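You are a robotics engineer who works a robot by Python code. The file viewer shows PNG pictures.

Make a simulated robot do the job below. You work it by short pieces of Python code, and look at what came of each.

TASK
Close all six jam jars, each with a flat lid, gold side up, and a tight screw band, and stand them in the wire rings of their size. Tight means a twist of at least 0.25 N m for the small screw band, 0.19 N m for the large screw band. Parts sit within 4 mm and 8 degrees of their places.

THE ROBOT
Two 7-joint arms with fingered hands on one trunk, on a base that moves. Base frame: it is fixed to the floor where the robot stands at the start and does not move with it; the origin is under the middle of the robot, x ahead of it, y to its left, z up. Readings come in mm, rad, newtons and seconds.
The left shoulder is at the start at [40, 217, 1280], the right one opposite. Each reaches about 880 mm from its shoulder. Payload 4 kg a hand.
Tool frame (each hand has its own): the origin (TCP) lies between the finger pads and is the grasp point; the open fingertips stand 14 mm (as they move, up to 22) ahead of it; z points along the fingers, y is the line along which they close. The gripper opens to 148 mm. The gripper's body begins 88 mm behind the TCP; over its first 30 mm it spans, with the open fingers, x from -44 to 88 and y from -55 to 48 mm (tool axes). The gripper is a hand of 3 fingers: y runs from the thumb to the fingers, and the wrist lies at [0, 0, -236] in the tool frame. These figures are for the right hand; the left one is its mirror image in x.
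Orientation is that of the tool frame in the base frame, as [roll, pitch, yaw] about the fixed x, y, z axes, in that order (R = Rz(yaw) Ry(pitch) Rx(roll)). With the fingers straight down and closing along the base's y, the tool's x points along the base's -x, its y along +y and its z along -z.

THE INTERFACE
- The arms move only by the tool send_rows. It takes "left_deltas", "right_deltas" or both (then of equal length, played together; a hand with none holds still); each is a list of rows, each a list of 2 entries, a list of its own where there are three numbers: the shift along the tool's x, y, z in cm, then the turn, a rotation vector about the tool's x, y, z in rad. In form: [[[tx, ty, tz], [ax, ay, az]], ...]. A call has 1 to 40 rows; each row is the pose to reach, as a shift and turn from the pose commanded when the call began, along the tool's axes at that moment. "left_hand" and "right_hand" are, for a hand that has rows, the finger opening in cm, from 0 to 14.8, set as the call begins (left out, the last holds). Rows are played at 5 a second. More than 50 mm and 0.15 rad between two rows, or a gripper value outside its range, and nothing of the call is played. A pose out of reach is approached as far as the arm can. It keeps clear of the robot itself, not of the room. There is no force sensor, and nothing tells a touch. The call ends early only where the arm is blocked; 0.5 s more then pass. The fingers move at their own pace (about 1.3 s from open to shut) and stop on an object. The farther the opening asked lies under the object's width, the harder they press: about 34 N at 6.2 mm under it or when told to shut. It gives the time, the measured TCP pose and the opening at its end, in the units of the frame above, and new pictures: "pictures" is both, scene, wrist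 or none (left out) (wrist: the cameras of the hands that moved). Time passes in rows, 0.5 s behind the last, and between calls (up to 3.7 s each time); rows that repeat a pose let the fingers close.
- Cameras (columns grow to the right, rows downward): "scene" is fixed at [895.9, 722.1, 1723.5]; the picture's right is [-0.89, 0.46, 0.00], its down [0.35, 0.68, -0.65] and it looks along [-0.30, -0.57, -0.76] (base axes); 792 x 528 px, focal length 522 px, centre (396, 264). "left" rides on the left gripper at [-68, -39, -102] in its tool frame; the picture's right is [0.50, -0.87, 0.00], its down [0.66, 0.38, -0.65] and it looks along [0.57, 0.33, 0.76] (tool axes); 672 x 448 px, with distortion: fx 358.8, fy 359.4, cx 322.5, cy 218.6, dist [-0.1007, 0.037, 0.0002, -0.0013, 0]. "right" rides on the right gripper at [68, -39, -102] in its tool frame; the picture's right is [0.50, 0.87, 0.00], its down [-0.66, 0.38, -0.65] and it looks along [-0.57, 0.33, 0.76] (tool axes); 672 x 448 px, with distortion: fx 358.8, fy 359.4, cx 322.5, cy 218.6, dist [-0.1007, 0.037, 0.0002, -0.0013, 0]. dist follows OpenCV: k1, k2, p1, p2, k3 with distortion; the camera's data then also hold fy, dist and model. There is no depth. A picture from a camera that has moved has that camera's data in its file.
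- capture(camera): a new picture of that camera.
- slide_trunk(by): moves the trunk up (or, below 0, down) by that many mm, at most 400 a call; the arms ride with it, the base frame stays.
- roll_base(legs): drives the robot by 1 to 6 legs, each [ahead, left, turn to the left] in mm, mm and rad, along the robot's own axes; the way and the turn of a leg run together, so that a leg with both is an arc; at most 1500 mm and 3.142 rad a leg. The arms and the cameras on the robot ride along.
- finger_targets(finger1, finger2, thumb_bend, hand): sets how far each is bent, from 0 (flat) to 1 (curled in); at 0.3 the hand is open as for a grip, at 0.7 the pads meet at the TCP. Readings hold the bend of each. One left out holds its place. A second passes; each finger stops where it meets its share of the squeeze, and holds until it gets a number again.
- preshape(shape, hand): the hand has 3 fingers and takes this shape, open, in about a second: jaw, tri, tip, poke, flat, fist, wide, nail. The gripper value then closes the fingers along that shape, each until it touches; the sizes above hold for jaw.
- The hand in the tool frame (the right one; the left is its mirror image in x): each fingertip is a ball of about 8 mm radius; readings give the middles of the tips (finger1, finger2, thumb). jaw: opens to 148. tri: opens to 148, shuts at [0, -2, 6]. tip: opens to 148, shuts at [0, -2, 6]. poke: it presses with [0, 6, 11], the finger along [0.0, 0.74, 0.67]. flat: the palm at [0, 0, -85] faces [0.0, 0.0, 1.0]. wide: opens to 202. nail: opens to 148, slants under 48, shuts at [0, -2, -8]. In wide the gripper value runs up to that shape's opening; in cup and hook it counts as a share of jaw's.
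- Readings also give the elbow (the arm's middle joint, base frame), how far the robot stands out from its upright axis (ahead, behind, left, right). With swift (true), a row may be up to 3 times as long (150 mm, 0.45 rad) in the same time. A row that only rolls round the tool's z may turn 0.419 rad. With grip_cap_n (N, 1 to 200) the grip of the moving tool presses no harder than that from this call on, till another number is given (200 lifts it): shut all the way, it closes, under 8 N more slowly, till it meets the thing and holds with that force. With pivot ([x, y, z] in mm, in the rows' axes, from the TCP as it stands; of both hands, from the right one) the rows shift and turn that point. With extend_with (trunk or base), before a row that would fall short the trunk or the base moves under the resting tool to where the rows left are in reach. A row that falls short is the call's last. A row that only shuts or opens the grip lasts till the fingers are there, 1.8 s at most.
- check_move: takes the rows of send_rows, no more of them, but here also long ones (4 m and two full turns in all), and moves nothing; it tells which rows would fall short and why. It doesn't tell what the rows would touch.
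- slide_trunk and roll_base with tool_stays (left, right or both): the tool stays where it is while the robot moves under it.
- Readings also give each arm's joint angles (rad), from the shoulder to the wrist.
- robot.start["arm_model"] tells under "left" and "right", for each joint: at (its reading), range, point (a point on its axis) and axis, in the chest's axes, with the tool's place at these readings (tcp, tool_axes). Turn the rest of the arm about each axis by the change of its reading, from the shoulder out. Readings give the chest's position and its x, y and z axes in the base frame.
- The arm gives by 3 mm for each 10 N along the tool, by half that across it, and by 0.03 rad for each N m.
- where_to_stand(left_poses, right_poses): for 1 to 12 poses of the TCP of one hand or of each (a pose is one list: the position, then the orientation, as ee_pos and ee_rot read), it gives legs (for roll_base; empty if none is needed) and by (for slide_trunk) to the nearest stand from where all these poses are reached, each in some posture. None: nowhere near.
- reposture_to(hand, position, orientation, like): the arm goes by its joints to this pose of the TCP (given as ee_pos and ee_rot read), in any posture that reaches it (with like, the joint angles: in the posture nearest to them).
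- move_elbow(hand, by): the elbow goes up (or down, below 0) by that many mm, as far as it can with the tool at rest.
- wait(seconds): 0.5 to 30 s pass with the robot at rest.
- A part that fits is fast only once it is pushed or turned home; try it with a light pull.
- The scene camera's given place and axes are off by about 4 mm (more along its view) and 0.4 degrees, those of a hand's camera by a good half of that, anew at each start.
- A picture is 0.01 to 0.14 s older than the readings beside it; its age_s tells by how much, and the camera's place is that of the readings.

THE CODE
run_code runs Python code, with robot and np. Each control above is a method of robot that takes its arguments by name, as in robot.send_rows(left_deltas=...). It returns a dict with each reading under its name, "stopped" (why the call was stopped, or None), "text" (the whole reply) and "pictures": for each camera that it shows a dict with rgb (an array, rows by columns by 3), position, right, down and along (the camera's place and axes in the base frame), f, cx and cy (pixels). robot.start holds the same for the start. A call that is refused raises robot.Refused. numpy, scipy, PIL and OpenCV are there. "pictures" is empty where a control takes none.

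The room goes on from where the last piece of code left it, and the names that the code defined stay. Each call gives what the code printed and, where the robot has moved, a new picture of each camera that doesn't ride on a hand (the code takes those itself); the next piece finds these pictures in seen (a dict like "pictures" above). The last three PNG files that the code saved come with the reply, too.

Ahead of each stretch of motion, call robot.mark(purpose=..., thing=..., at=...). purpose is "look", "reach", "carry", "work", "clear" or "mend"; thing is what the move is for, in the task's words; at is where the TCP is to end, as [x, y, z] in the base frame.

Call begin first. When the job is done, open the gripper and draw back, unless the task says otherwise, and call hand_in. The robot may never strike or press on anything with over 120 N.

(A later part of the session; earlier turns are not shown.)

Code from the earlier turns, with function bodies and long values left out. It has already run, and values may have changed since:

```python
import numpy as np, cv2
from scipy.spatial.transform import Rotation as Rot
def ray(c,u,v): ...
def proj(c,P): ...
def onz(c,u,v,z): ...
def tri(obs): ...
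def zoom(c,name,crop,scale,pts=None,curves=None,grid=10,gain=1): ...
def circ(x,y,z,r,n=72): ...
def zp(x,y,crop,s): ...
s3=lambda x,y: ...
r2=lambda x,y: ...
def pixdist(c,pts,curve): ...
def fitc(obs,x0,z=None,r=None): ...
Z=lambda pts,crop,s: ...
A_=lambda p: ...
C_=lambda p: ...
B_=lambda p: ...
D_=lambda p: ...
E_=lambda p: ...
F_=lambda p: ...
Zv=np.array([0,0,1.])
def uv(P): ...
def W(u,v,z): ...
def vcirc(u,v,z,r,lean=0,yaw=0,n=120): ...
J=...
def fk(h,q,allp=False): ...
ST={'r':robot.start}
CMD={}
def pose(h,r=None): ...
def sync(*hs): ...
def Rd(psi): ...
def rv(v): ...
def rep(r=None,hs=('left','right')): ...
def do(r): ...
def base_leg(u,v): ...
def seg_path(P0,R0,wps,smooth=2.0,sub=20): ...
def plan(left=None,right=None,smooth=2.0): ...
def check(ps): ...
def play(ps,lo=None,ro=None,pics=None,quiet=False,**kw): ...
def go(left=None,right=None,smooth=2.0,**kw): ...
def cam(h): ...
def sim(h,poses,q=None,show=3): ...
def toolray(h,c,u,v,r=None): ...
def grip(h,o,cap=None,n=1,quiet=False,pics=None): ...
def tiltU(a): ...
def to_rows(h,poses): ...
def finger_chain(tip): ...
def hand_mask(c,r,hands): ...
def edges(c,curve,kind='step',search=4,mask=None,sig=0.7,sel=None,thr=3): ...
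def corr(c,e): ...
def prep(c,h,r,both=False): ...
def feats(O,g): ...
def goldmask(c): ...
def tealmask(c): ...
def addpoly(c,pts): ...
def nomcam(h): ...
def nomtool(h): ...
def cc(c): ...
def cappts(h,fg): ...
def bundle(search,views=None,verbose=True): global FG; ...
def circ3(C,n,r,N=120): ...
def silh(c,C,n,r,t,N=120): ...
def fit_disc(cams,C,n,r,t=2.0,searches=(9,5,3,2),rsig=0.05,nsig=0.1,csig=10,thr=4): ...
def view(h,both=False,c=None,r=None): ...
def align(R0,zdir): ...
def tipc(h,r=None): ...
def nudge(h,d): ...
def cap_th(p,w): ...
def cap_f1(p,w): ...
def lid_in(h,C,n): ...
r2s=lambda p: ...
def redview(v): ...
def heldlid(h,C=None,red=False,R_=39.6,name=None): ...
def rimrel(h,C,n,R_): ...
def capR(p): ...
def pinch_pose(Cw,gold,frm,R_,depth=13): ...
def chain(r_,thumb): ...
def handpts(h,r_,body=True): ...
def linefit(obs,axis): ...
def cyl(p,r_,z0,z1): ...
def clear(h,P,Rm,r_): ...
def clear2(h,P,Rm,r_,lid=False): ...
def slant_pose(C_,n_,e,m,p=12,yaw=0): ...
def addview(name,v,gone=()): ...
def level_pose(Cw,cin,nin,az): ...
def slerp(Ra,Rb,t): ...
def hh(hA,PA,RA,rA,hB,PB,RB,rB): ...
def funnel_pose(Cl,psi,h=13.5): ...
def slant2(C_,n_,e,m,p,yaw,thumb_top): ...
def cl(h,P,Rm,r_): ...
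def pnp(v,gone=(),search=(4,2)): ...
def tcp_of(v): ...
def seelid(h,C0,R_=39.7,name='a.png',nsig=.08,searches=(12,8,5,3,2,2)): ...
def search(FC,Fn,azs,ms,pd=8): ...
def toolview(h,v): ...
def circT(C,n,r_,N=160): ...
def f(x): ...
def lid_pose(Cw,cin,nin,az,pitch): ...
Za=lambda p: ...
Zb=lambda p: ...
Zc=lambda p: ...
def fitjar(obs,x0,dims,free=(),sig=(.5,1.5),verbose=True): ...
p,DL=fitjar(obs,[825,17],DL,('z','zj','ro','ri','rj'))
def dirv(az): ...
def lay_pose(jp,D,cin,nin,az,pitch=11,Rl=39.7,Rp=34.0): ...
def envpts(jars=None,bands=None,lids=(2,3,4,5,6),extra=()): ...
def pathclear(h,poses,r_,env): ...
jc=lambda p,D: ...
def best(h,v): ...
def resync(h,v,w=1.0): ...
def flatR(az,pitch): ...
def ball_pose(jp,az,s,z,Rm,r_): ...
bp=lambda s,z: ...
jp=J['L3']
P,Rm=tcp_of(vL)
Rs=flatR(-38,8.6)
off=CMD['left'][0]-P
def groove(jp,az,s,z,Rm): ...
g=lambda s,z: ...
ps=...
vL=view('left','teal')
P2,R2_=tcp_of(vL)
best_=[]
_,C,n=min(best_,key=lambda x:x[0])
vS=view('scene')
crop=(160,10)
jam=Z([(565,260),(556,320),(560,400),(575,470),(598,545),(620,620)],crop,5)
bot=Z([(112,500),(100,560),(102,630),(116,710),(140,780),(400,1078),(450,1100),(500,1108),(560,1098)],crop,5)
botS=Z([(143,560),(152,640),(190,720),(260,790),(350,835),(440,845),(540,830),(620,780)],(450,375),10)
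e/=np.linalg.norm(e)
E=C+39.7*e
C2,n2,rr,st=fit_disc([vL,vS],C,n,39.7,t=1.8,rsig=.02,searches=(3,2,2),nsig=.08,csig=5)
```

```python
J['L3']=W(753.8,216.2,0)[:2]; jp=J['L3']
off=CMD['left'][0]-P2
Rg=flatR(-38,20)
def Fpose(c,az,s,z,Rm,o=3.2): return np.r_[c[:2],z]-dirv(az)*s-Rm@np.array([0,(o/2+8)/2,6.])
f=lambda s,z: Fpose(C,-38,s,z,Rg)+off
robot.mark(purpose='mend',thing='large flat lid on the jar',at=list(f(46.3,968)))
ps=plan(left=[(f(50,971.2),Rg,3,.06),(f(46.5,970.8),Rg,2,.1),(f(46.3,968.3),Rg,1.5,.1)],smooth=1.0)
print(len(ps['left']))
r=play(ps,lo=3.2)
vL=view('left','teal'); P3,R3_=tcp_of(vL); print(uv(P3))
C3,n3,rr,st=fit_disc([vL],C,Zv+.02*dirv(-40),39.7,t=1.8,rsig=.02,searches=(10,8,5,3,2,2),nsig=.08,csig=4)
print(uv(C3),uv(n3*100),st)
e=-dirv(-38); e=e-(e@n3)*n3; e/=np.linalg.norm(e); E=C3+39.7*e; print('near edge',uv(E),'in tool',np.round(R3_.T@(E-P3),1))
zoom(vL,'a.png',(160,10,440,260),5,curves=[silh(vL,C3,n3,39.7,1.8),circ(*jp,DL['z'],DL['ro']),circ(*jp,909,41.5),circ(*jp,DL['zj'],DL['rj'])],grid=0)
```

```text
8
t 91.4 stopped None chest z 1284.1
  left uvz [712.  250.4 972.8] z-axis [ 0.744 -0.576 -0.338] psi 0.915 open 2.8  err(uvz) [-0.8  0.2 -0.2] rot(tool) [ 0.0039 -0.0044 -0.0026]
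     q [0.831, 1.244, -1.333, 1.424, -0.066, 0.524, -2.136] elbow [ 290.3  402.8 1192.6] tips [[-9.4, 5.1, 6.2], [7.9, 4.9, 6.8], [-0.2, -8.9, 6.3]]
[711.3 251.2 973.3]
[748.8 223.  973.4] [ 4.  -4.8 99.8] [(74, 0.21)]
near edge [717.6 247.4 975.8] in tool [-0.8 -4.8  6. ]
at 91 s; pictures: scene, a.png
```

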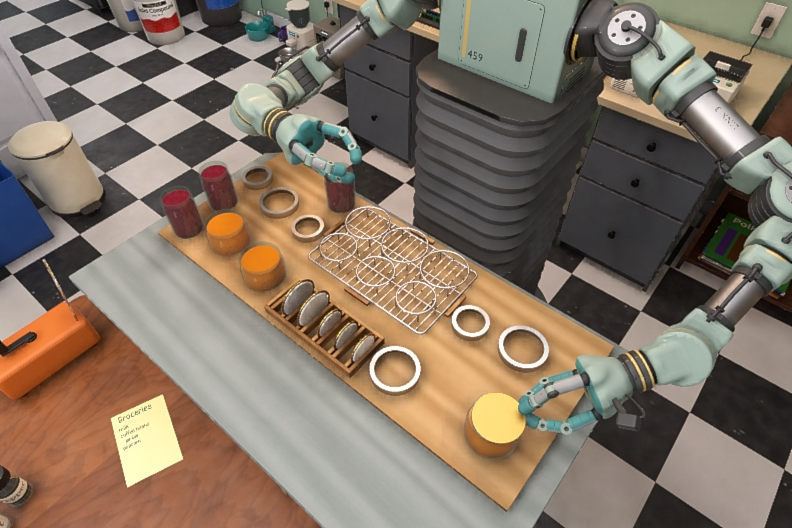

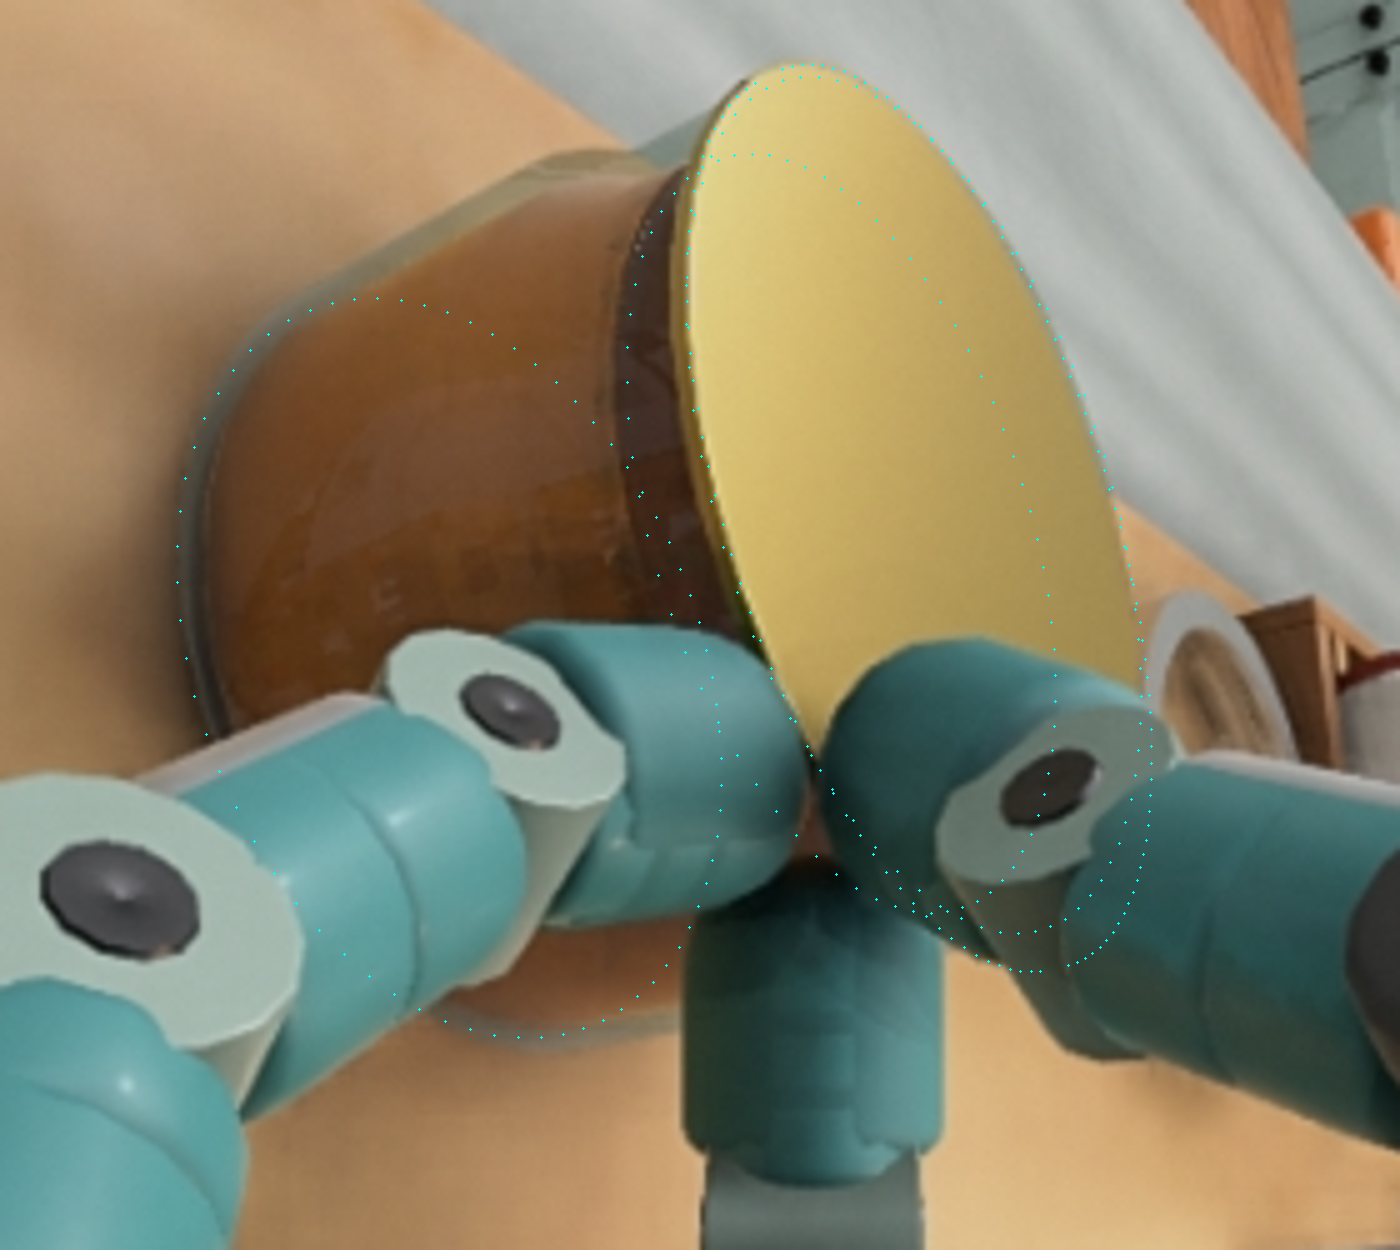

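```python
vS=view('scene')
for dd,dz in [(0,0),(2,-1),(4,-2),(-2,1)]:
    C4,n4,rr,st=fit_disc([vL],C+dirv(-40)*dd+Zv*dz,Zv+.04*dirv(-40),39.7,t=1.8,rsig=.02,searches=(5,3,2,2,1.5,1.5),nsig=.08,csig=20)
    e=-dirv(-38); e=e-(e@n4)*n4; e/=np.linalg.norm(e); E=C4+39.7*e
    print(uv(C4),uv(n4*100),st,'near edge',uv(E),'in tool',np.round(R3_.T@(E-P3),1))
C4,n4,rr,st=fit_disc([vL,vS],C,n,39.7,t=1.8,rsig=.02,searches=(5,3,2,2),nsig=.08,csig=5);print(uv(C4),uv(n4*100),st)
zoom(vL,'a.png',(270,100,400,210),10,grid=0,gain=1.3)
zoom(vS,'b.png',(450,375,550,470),10,curves=[silh(vS,C2,n2,39.7,1.8),circ(*jp,909,41.5)],grid=0)
```

```text
[748.8 223.1 973.4] [ 4.1 -4.8 99.8] [(73, 0.21)] near edge [717.5 247.5 975.9] in tool [-0.9 -4.8  6. ]
[748.8 223.1 973.4] [ 4.1 -4.8 99.8] [(73, 0.21)] near edge [717.5 247.5 975.9] in tool [-0.9 -4.8  6. ]
[751.4 220.  971.4] [ 3.3 -4.  99.9] [(71, 0.2)] near edge [720.2 244.4 973.4] in tool [-0.1 -3.8 10.5]
[748.8 223.1 973.4] [ 4.1 -4.8 99.8] [(73, 0.21)] near edge [717.5 247.5 975.9] in tool [-0.9 -4.8  6. ]
[751.4 220.3 971.5] [ 3.2 -4.1 99.9] [(72, 0.21), (103, 0.19)]
at 91 s; pictures: a.png, b.png
```

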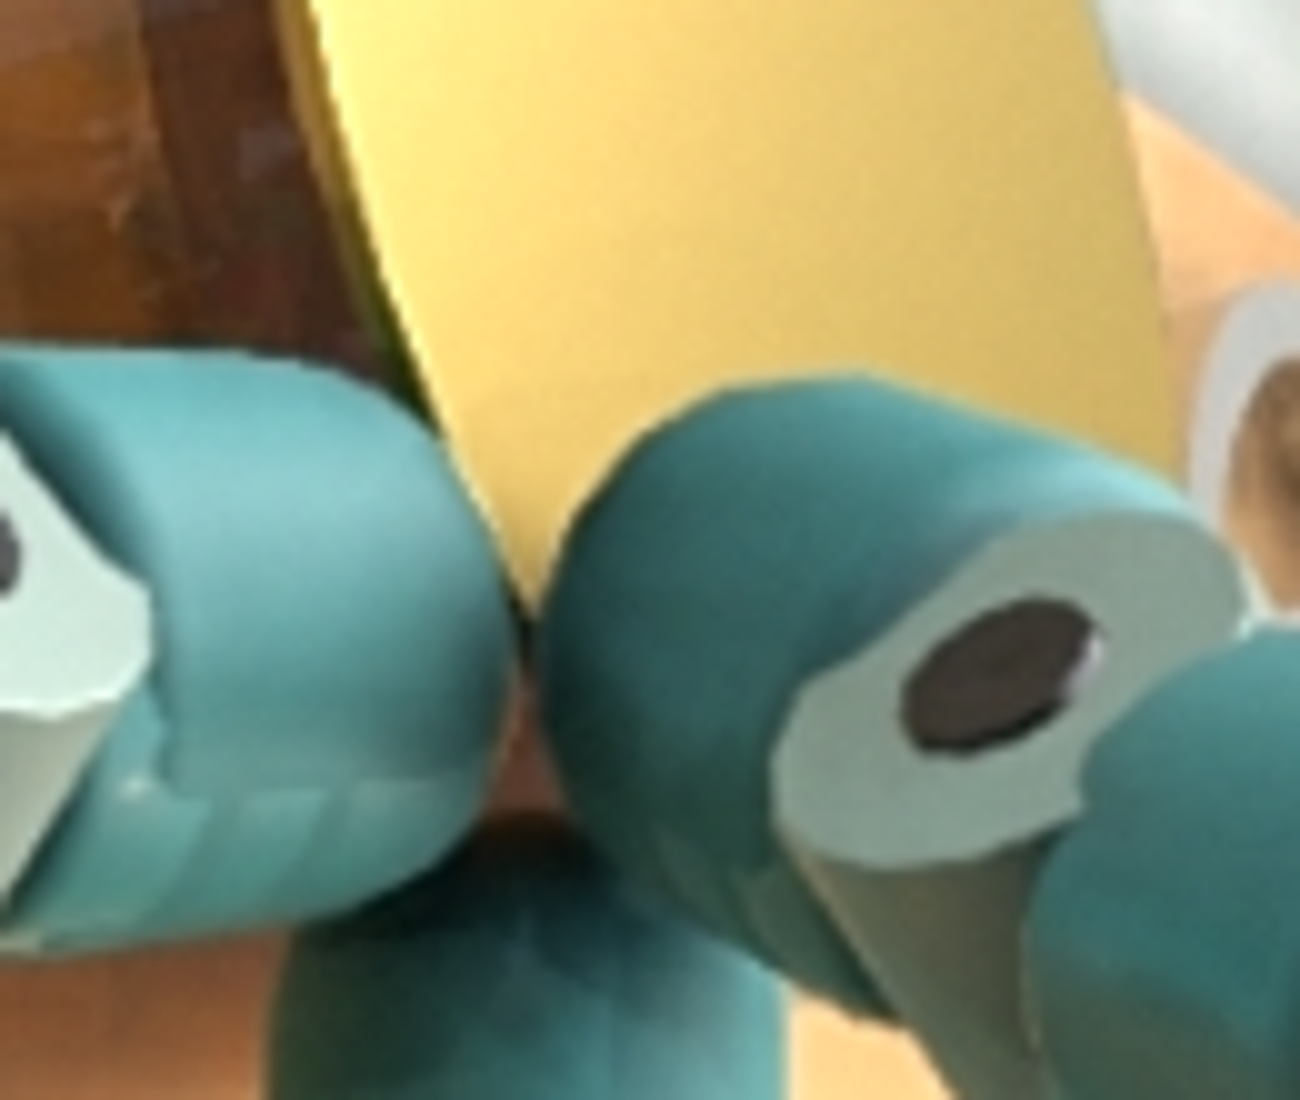

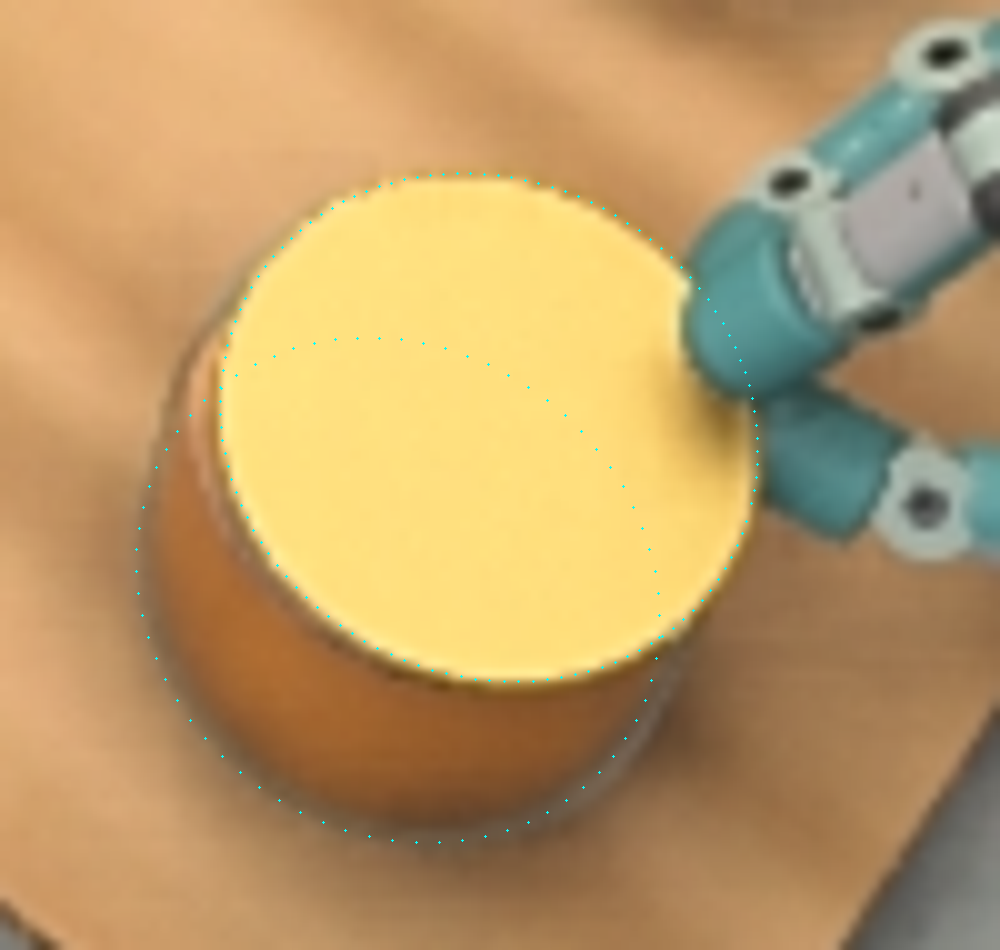

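```python
def ballc(c,Cc,r_=8):
    d=Cc-c['position']; L=np.linalg.norm(d); d/=L
    return circ3(Cc-d*r_*r_/L,d,r_*np.sqrt(1-r_*r_/L/L),40)
T=[P3+R3_@np.array(t) for t in ST['r']['left_fingertips']]
print([uv(t) for t in T])
zoom(vL,'a.png',(270,100,400,230),9,grid=0,gain=1.3,curves=[ballc(vL,t) for t in T]+[circ3(C4+n4*.9,n4,39.7,240)])
Pm,Rm_=pose('left');T2=[Pm+Rm_@np.array(t) for t in ST['r']['left_fingertips']]
zoom(vS,'b.png',(495,390,550,440),18,curves=[ballc(vS,t) for t in T2]+[circ3(C4+n4*.9,n4,39.7,240)],grid=0)
vR=view('right','teal'); zoom(vR,'c.png',(0,0,672,448),2,grid=0,pts=[C4])
```

```text
[array([720.3, 256.1, 966.4]), array([710.2, 242. , 966.4]), array([718.5, 245.9, 979.6])]
at 91 s; pictures: a.png, b.png, c.png
```

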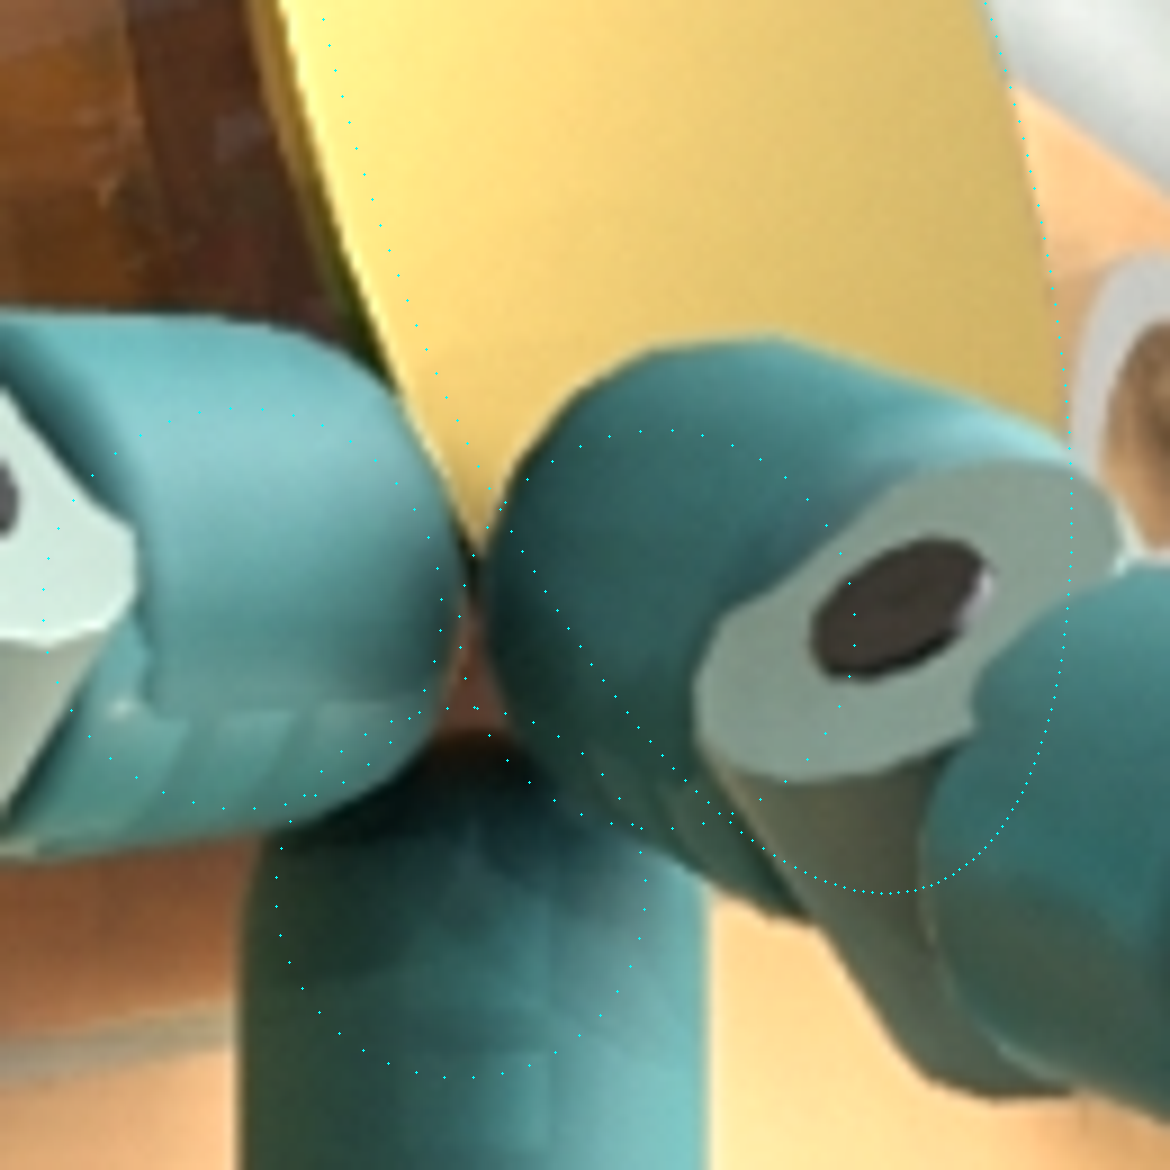

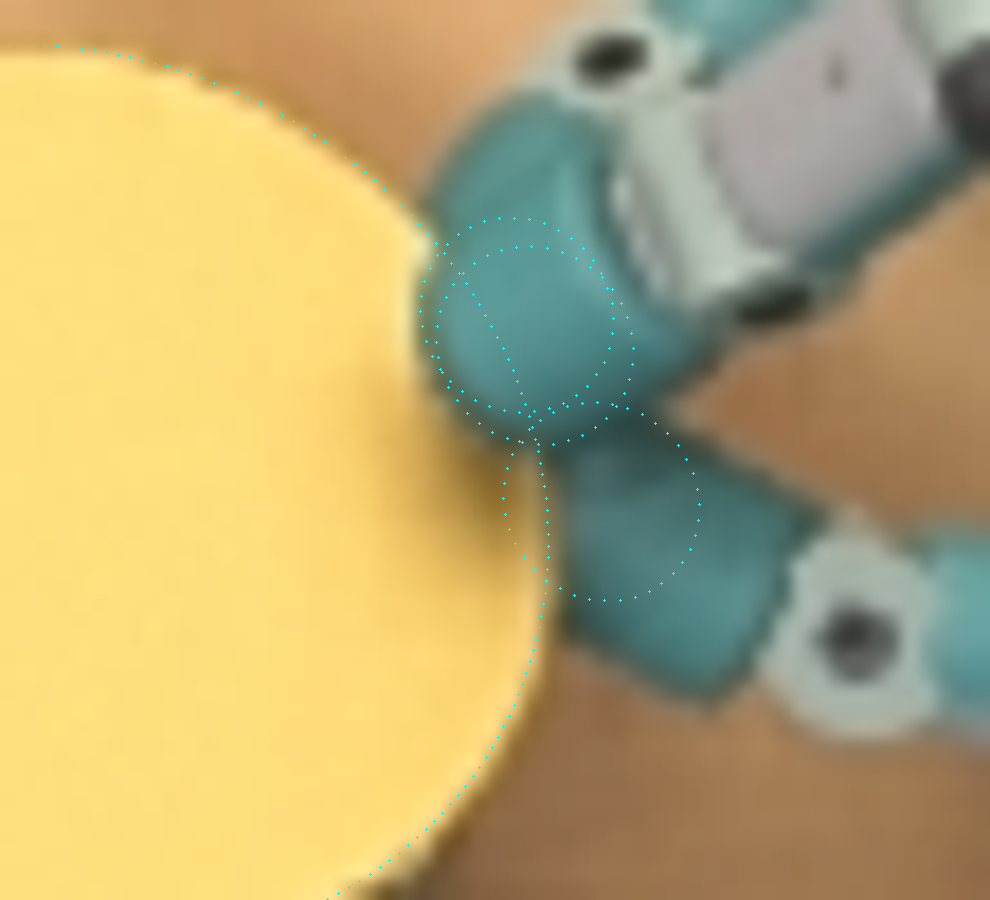

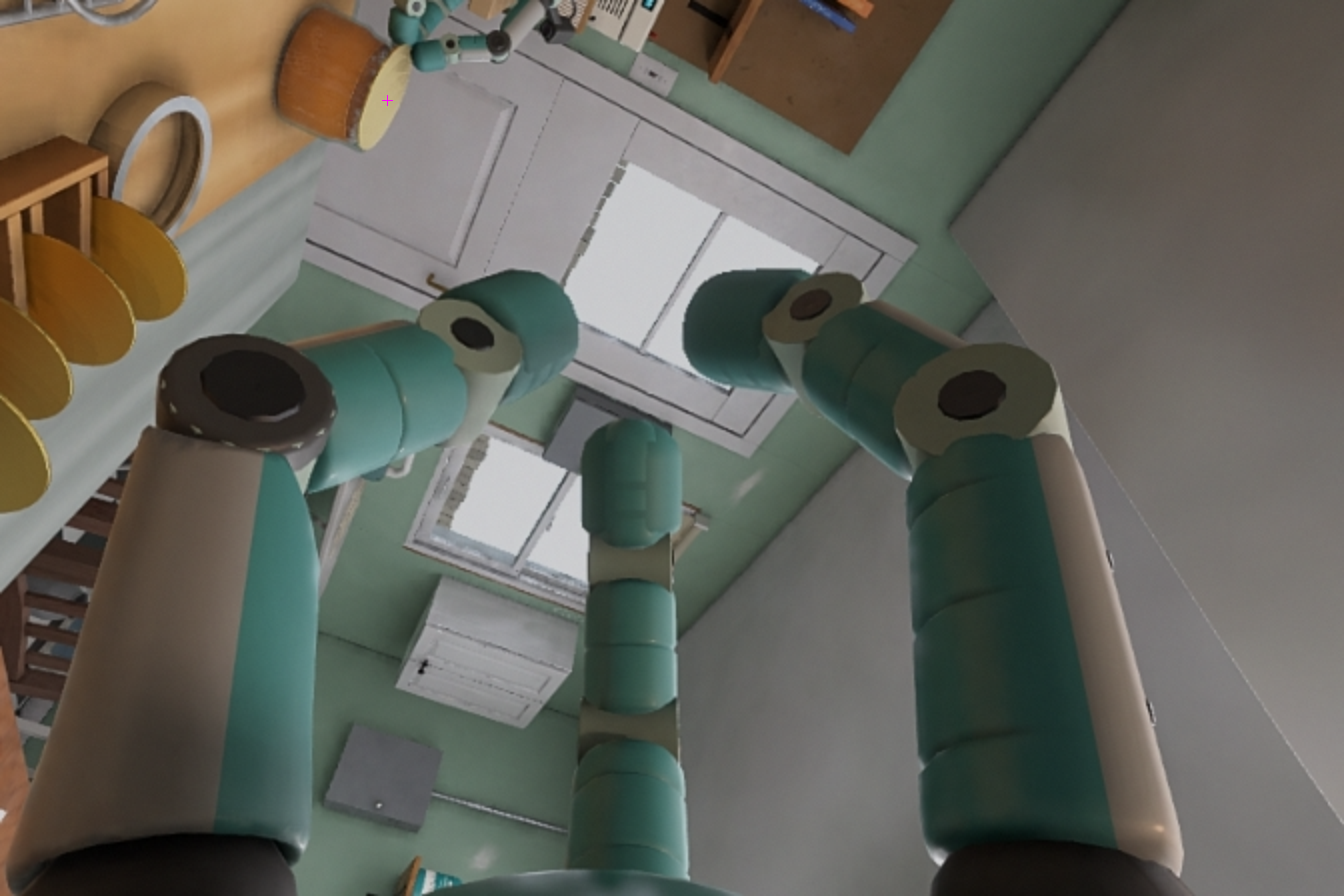

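```python
for cams in ([vL],[vL,vS],[vL,vS,vR]):
  for rs in (.02,1):
    C5,n5,rr,st=fit_disc(cams,C4+Zv*0.3,Zv+.02*dirv(-40),39.7,t=0.01,rsig=rs,searches=(5,3,2,2,1.5),nsig=.08,csig=10)
    e=-dirv(-38); e=e-(e@n5)*n5; e/=np.linalg.norm(e); E=C5+rr*e
    print(len(cams),uv(C5),uv(n5*100),round(rr,1),st,'near edge',uv(E),'in tool',np.round(R3_.T@(E-P3),1))
zoom(vL,'a.png',(250,10,400,170),8,grid=0,gain=1.3,curves=[circ3(C5,n5,rr,120)])
zoom(vR,'b.png',(130,0,230,90),12,grid=0,gain=1.5,curves=[circ3(C5,n5,rr,60),circ(*jp,909,41.5),circ(*jp,DL['zj'],DL['rj'])])
zoom(vR,'c.png',(130,0,230,90),12,grid=0,gain=1.5)
```

```text
1 [748.6 223.8 973.8] [ 2.5 -3.2 99.9] 39.7 [(73, 0.17)] near edge [717.3 248.2 975.3] in tool [-1.3 -4.1  5.5]
1 [748.8 223.3 973.5] [ 2.5 -3.2 99.9] 39.9 [(73, 0.17)] near edge [717.4 247.8 975. ] in tool [-1.1 -4.   6. ]
2 [751.5 220.5 971.6] [  2.2  -2.1 100. ] 39.7 [(71, 0.14), (104, 0.17)] near edge [720.2 244.9 972.8] in tool [-0.5 -3.2 10.5]
2 [751.4 220.5 971.6] [  2.2  -2.3 100. ] 39.9 [(71, 0.14), (104, 0.13)] near edge [720.  245.  972.8] in tool [-0.4 -3.2 10.2]
3 [751.7 220.3 971.5] [  2.2  -2.  100. ] 39.7 [(71, 0.13), (104, 0.21), (63, 0.66)] near edge [720.4 244.7 972.6] in tool [-0.5 -3.1 10.7]
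3 [751.  220.2 970.6] [ 0.  -4.2 99.9] 40.3 [(49, 0.29), (103, 0.18), (96, 0.3)] near edge [719.3 245.  971.6] in tool [ 0.  -1.8 10.1]
at 91 s; pictures: a.png, b.png, c.png
```

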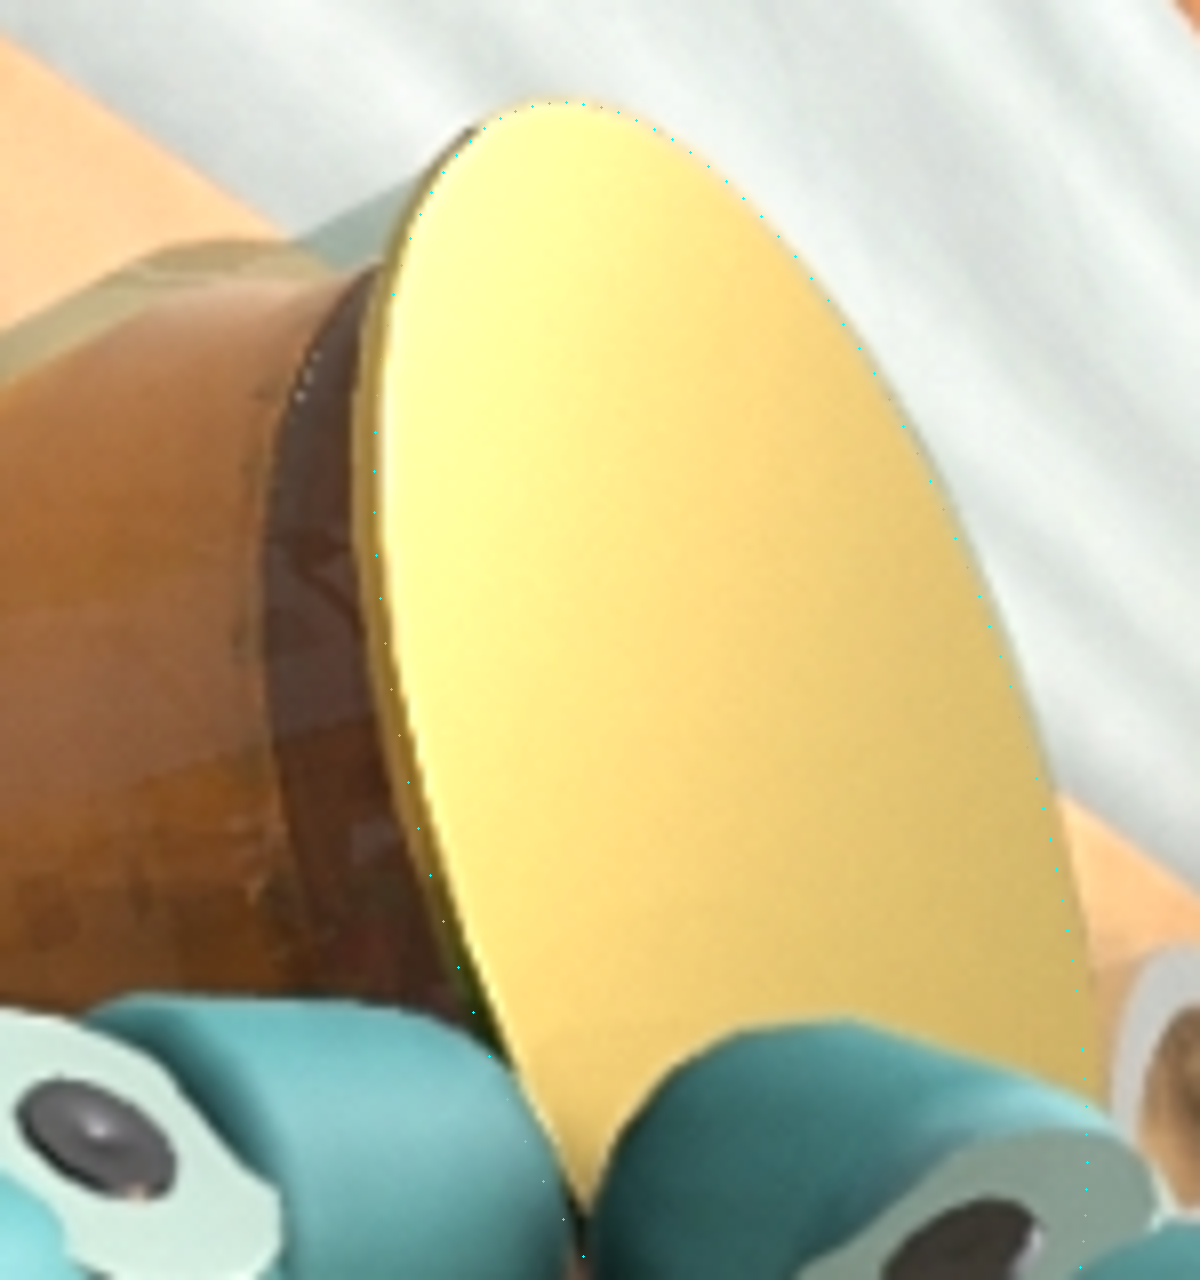

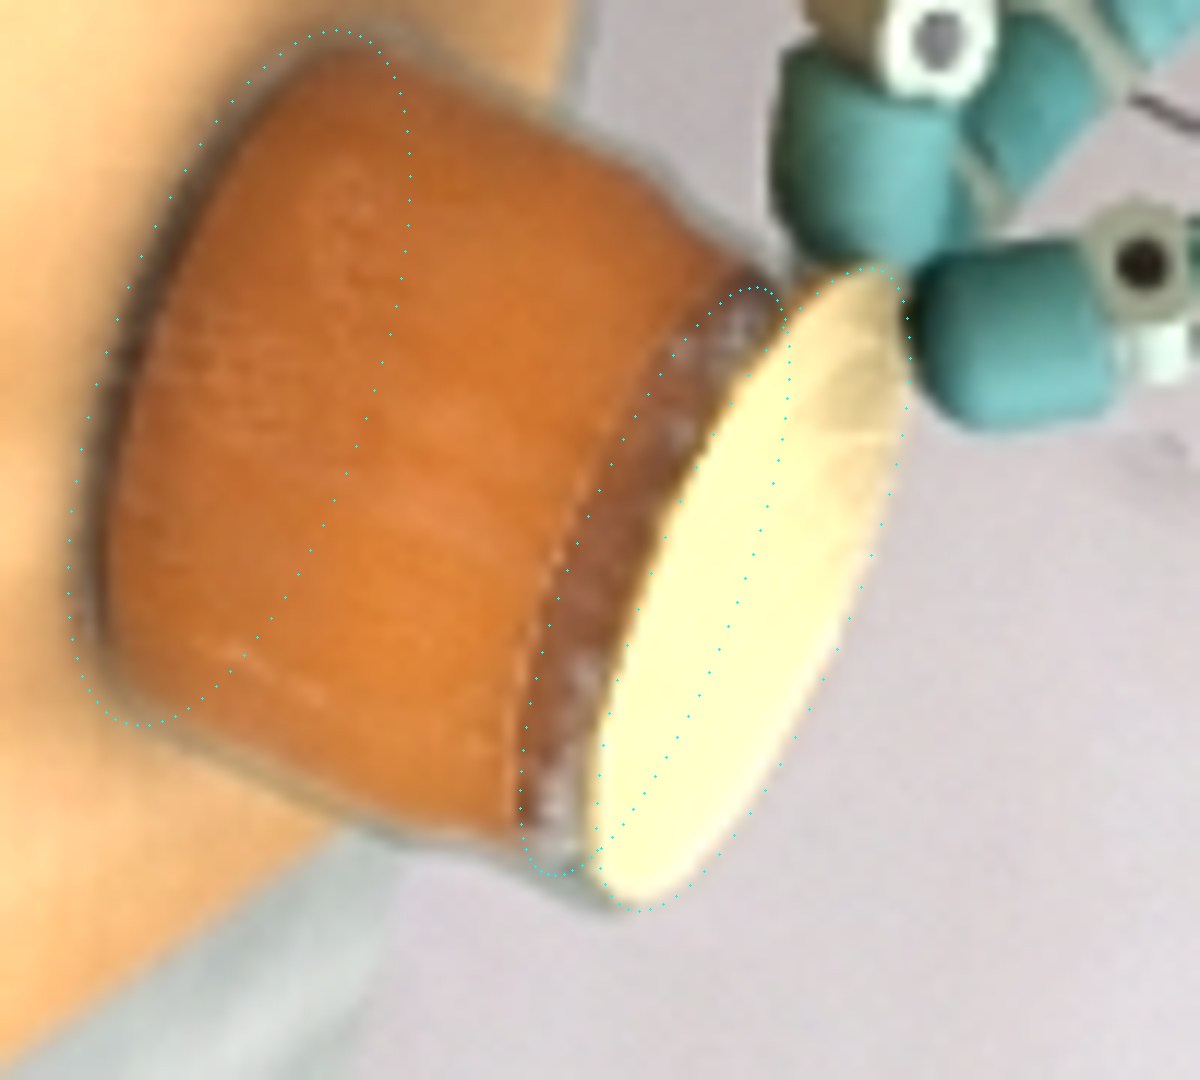

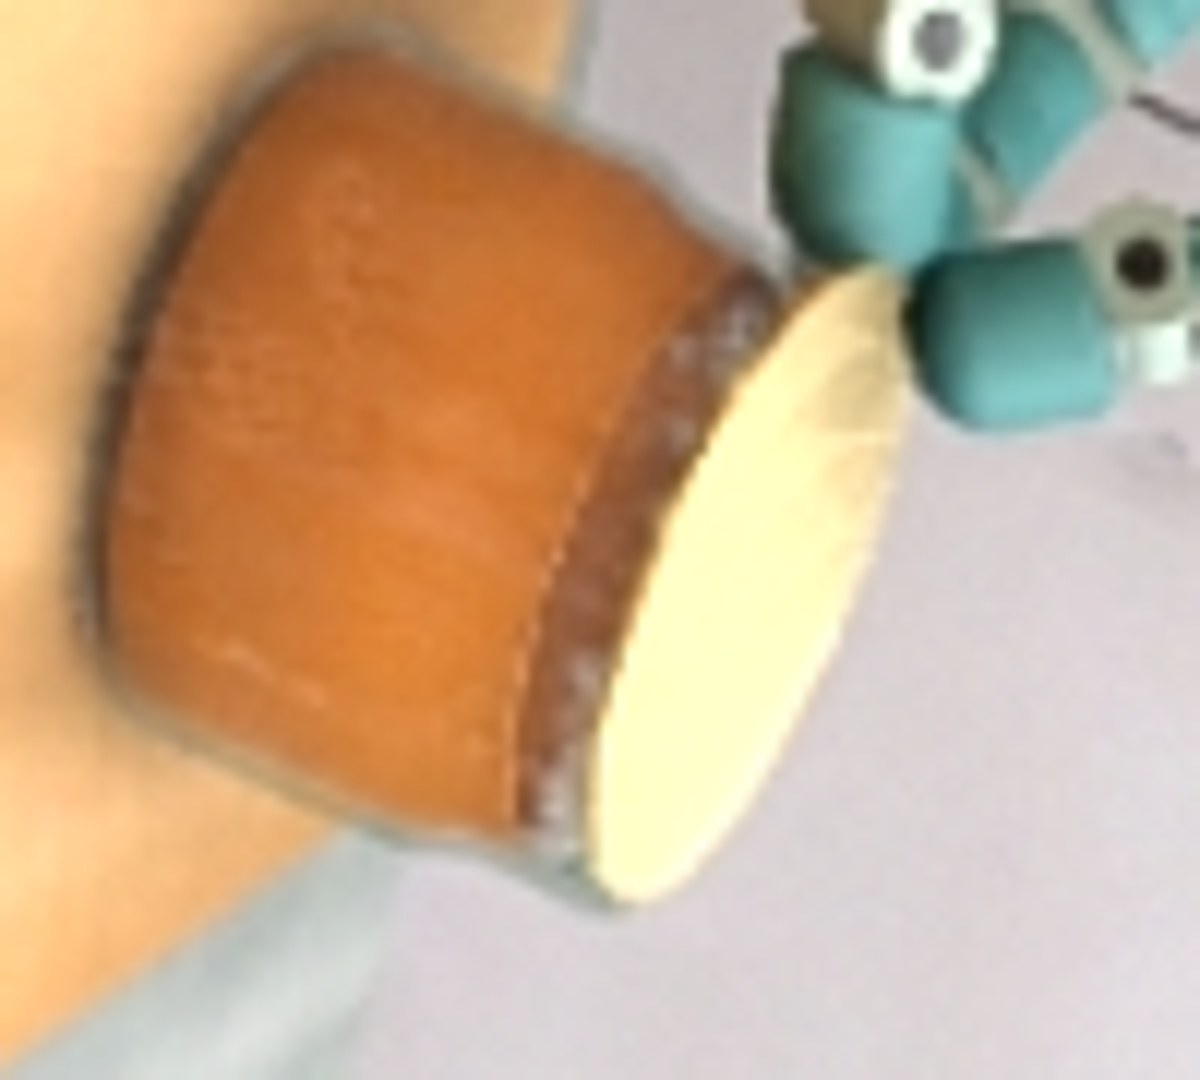

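```python
P0=CMD['left'][0]
ps=plan(left=[(P0-Zv*1.2,Rg,1.5,.1),(P0-Zv*1.2+dirv(-48)*3.9,Rg,1.5,.1),(P0-Zv*2.0+dirv(-48)*3.9,Rg,1.5,.1)],smooth=1.0)
r=play(ps)
def lidtop(cams,C0,R_=39.7,n0=Zv,searches=(6,4,3,2,2,1.5),csig=6,nsig=.08):
    C,n,rr,st=fit_disc(cams,C0,n0,R_,t=0.01,rsig=.02,searches=searches,nsig=nsig,csig=csig)
    print('lid top',uv(C),'normal',uv(n*100)[:2],'tilt %.1f'%np.degrees(np.arccos(n[2])),st); return C,n
vL=view('left','teal'); vS=view('scene'); vR=view('right','teal'); P3,R3_=tcp_of(vL); print(uv(P3))
C5,n5=lidtop([vL,vS],W(753.5,217.5,971))
zoom(vL,'a.png',(160,10,440,260),5,curves=[circ3(C5,n5,39.7),circ(*jp,909,41.5),circ(*jp,DL['zj'],DL['rj'])],grid=0)
zoom(vR,'c.png',(130,0,230,90),12,grid=0,gain=1.5)
zoom(vS,'b.png',(450,375,550,470),10,curves=[circ3(C5,n5,39.7),circ(*jp,909,41.5)],grid=0)
```

```text
t 93.0 stopped None chest z 1283.2
  left uvz [713.4 249.1 971. ] z-axis [ 0.745 -0.576 -0.337] psi 0.915 open 3.2  err(uvz) [-2.   1.8 -0. ] rot(tool) [ 0.0059 -0.0044 -0.0026]
     q [0.827, 1.236, -1.33, 1.421, -0.066, 0.518, -2.135] elbow [ 291.1  401.4 1189.9] tips [[-8.1, 5.7, 6.4], [7.5, 4.7, 5.0], [0.6, -10.7, 5.1]]
[714.9 249.7 971.6]
lid top [753.4 221.5 972.4] normal [ 1.9 -2.5] tilt 1.8 [(74, 0.14), (104, 0.82)]
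at 93 s; pictures: scene, a.png, c.png, b.png
```

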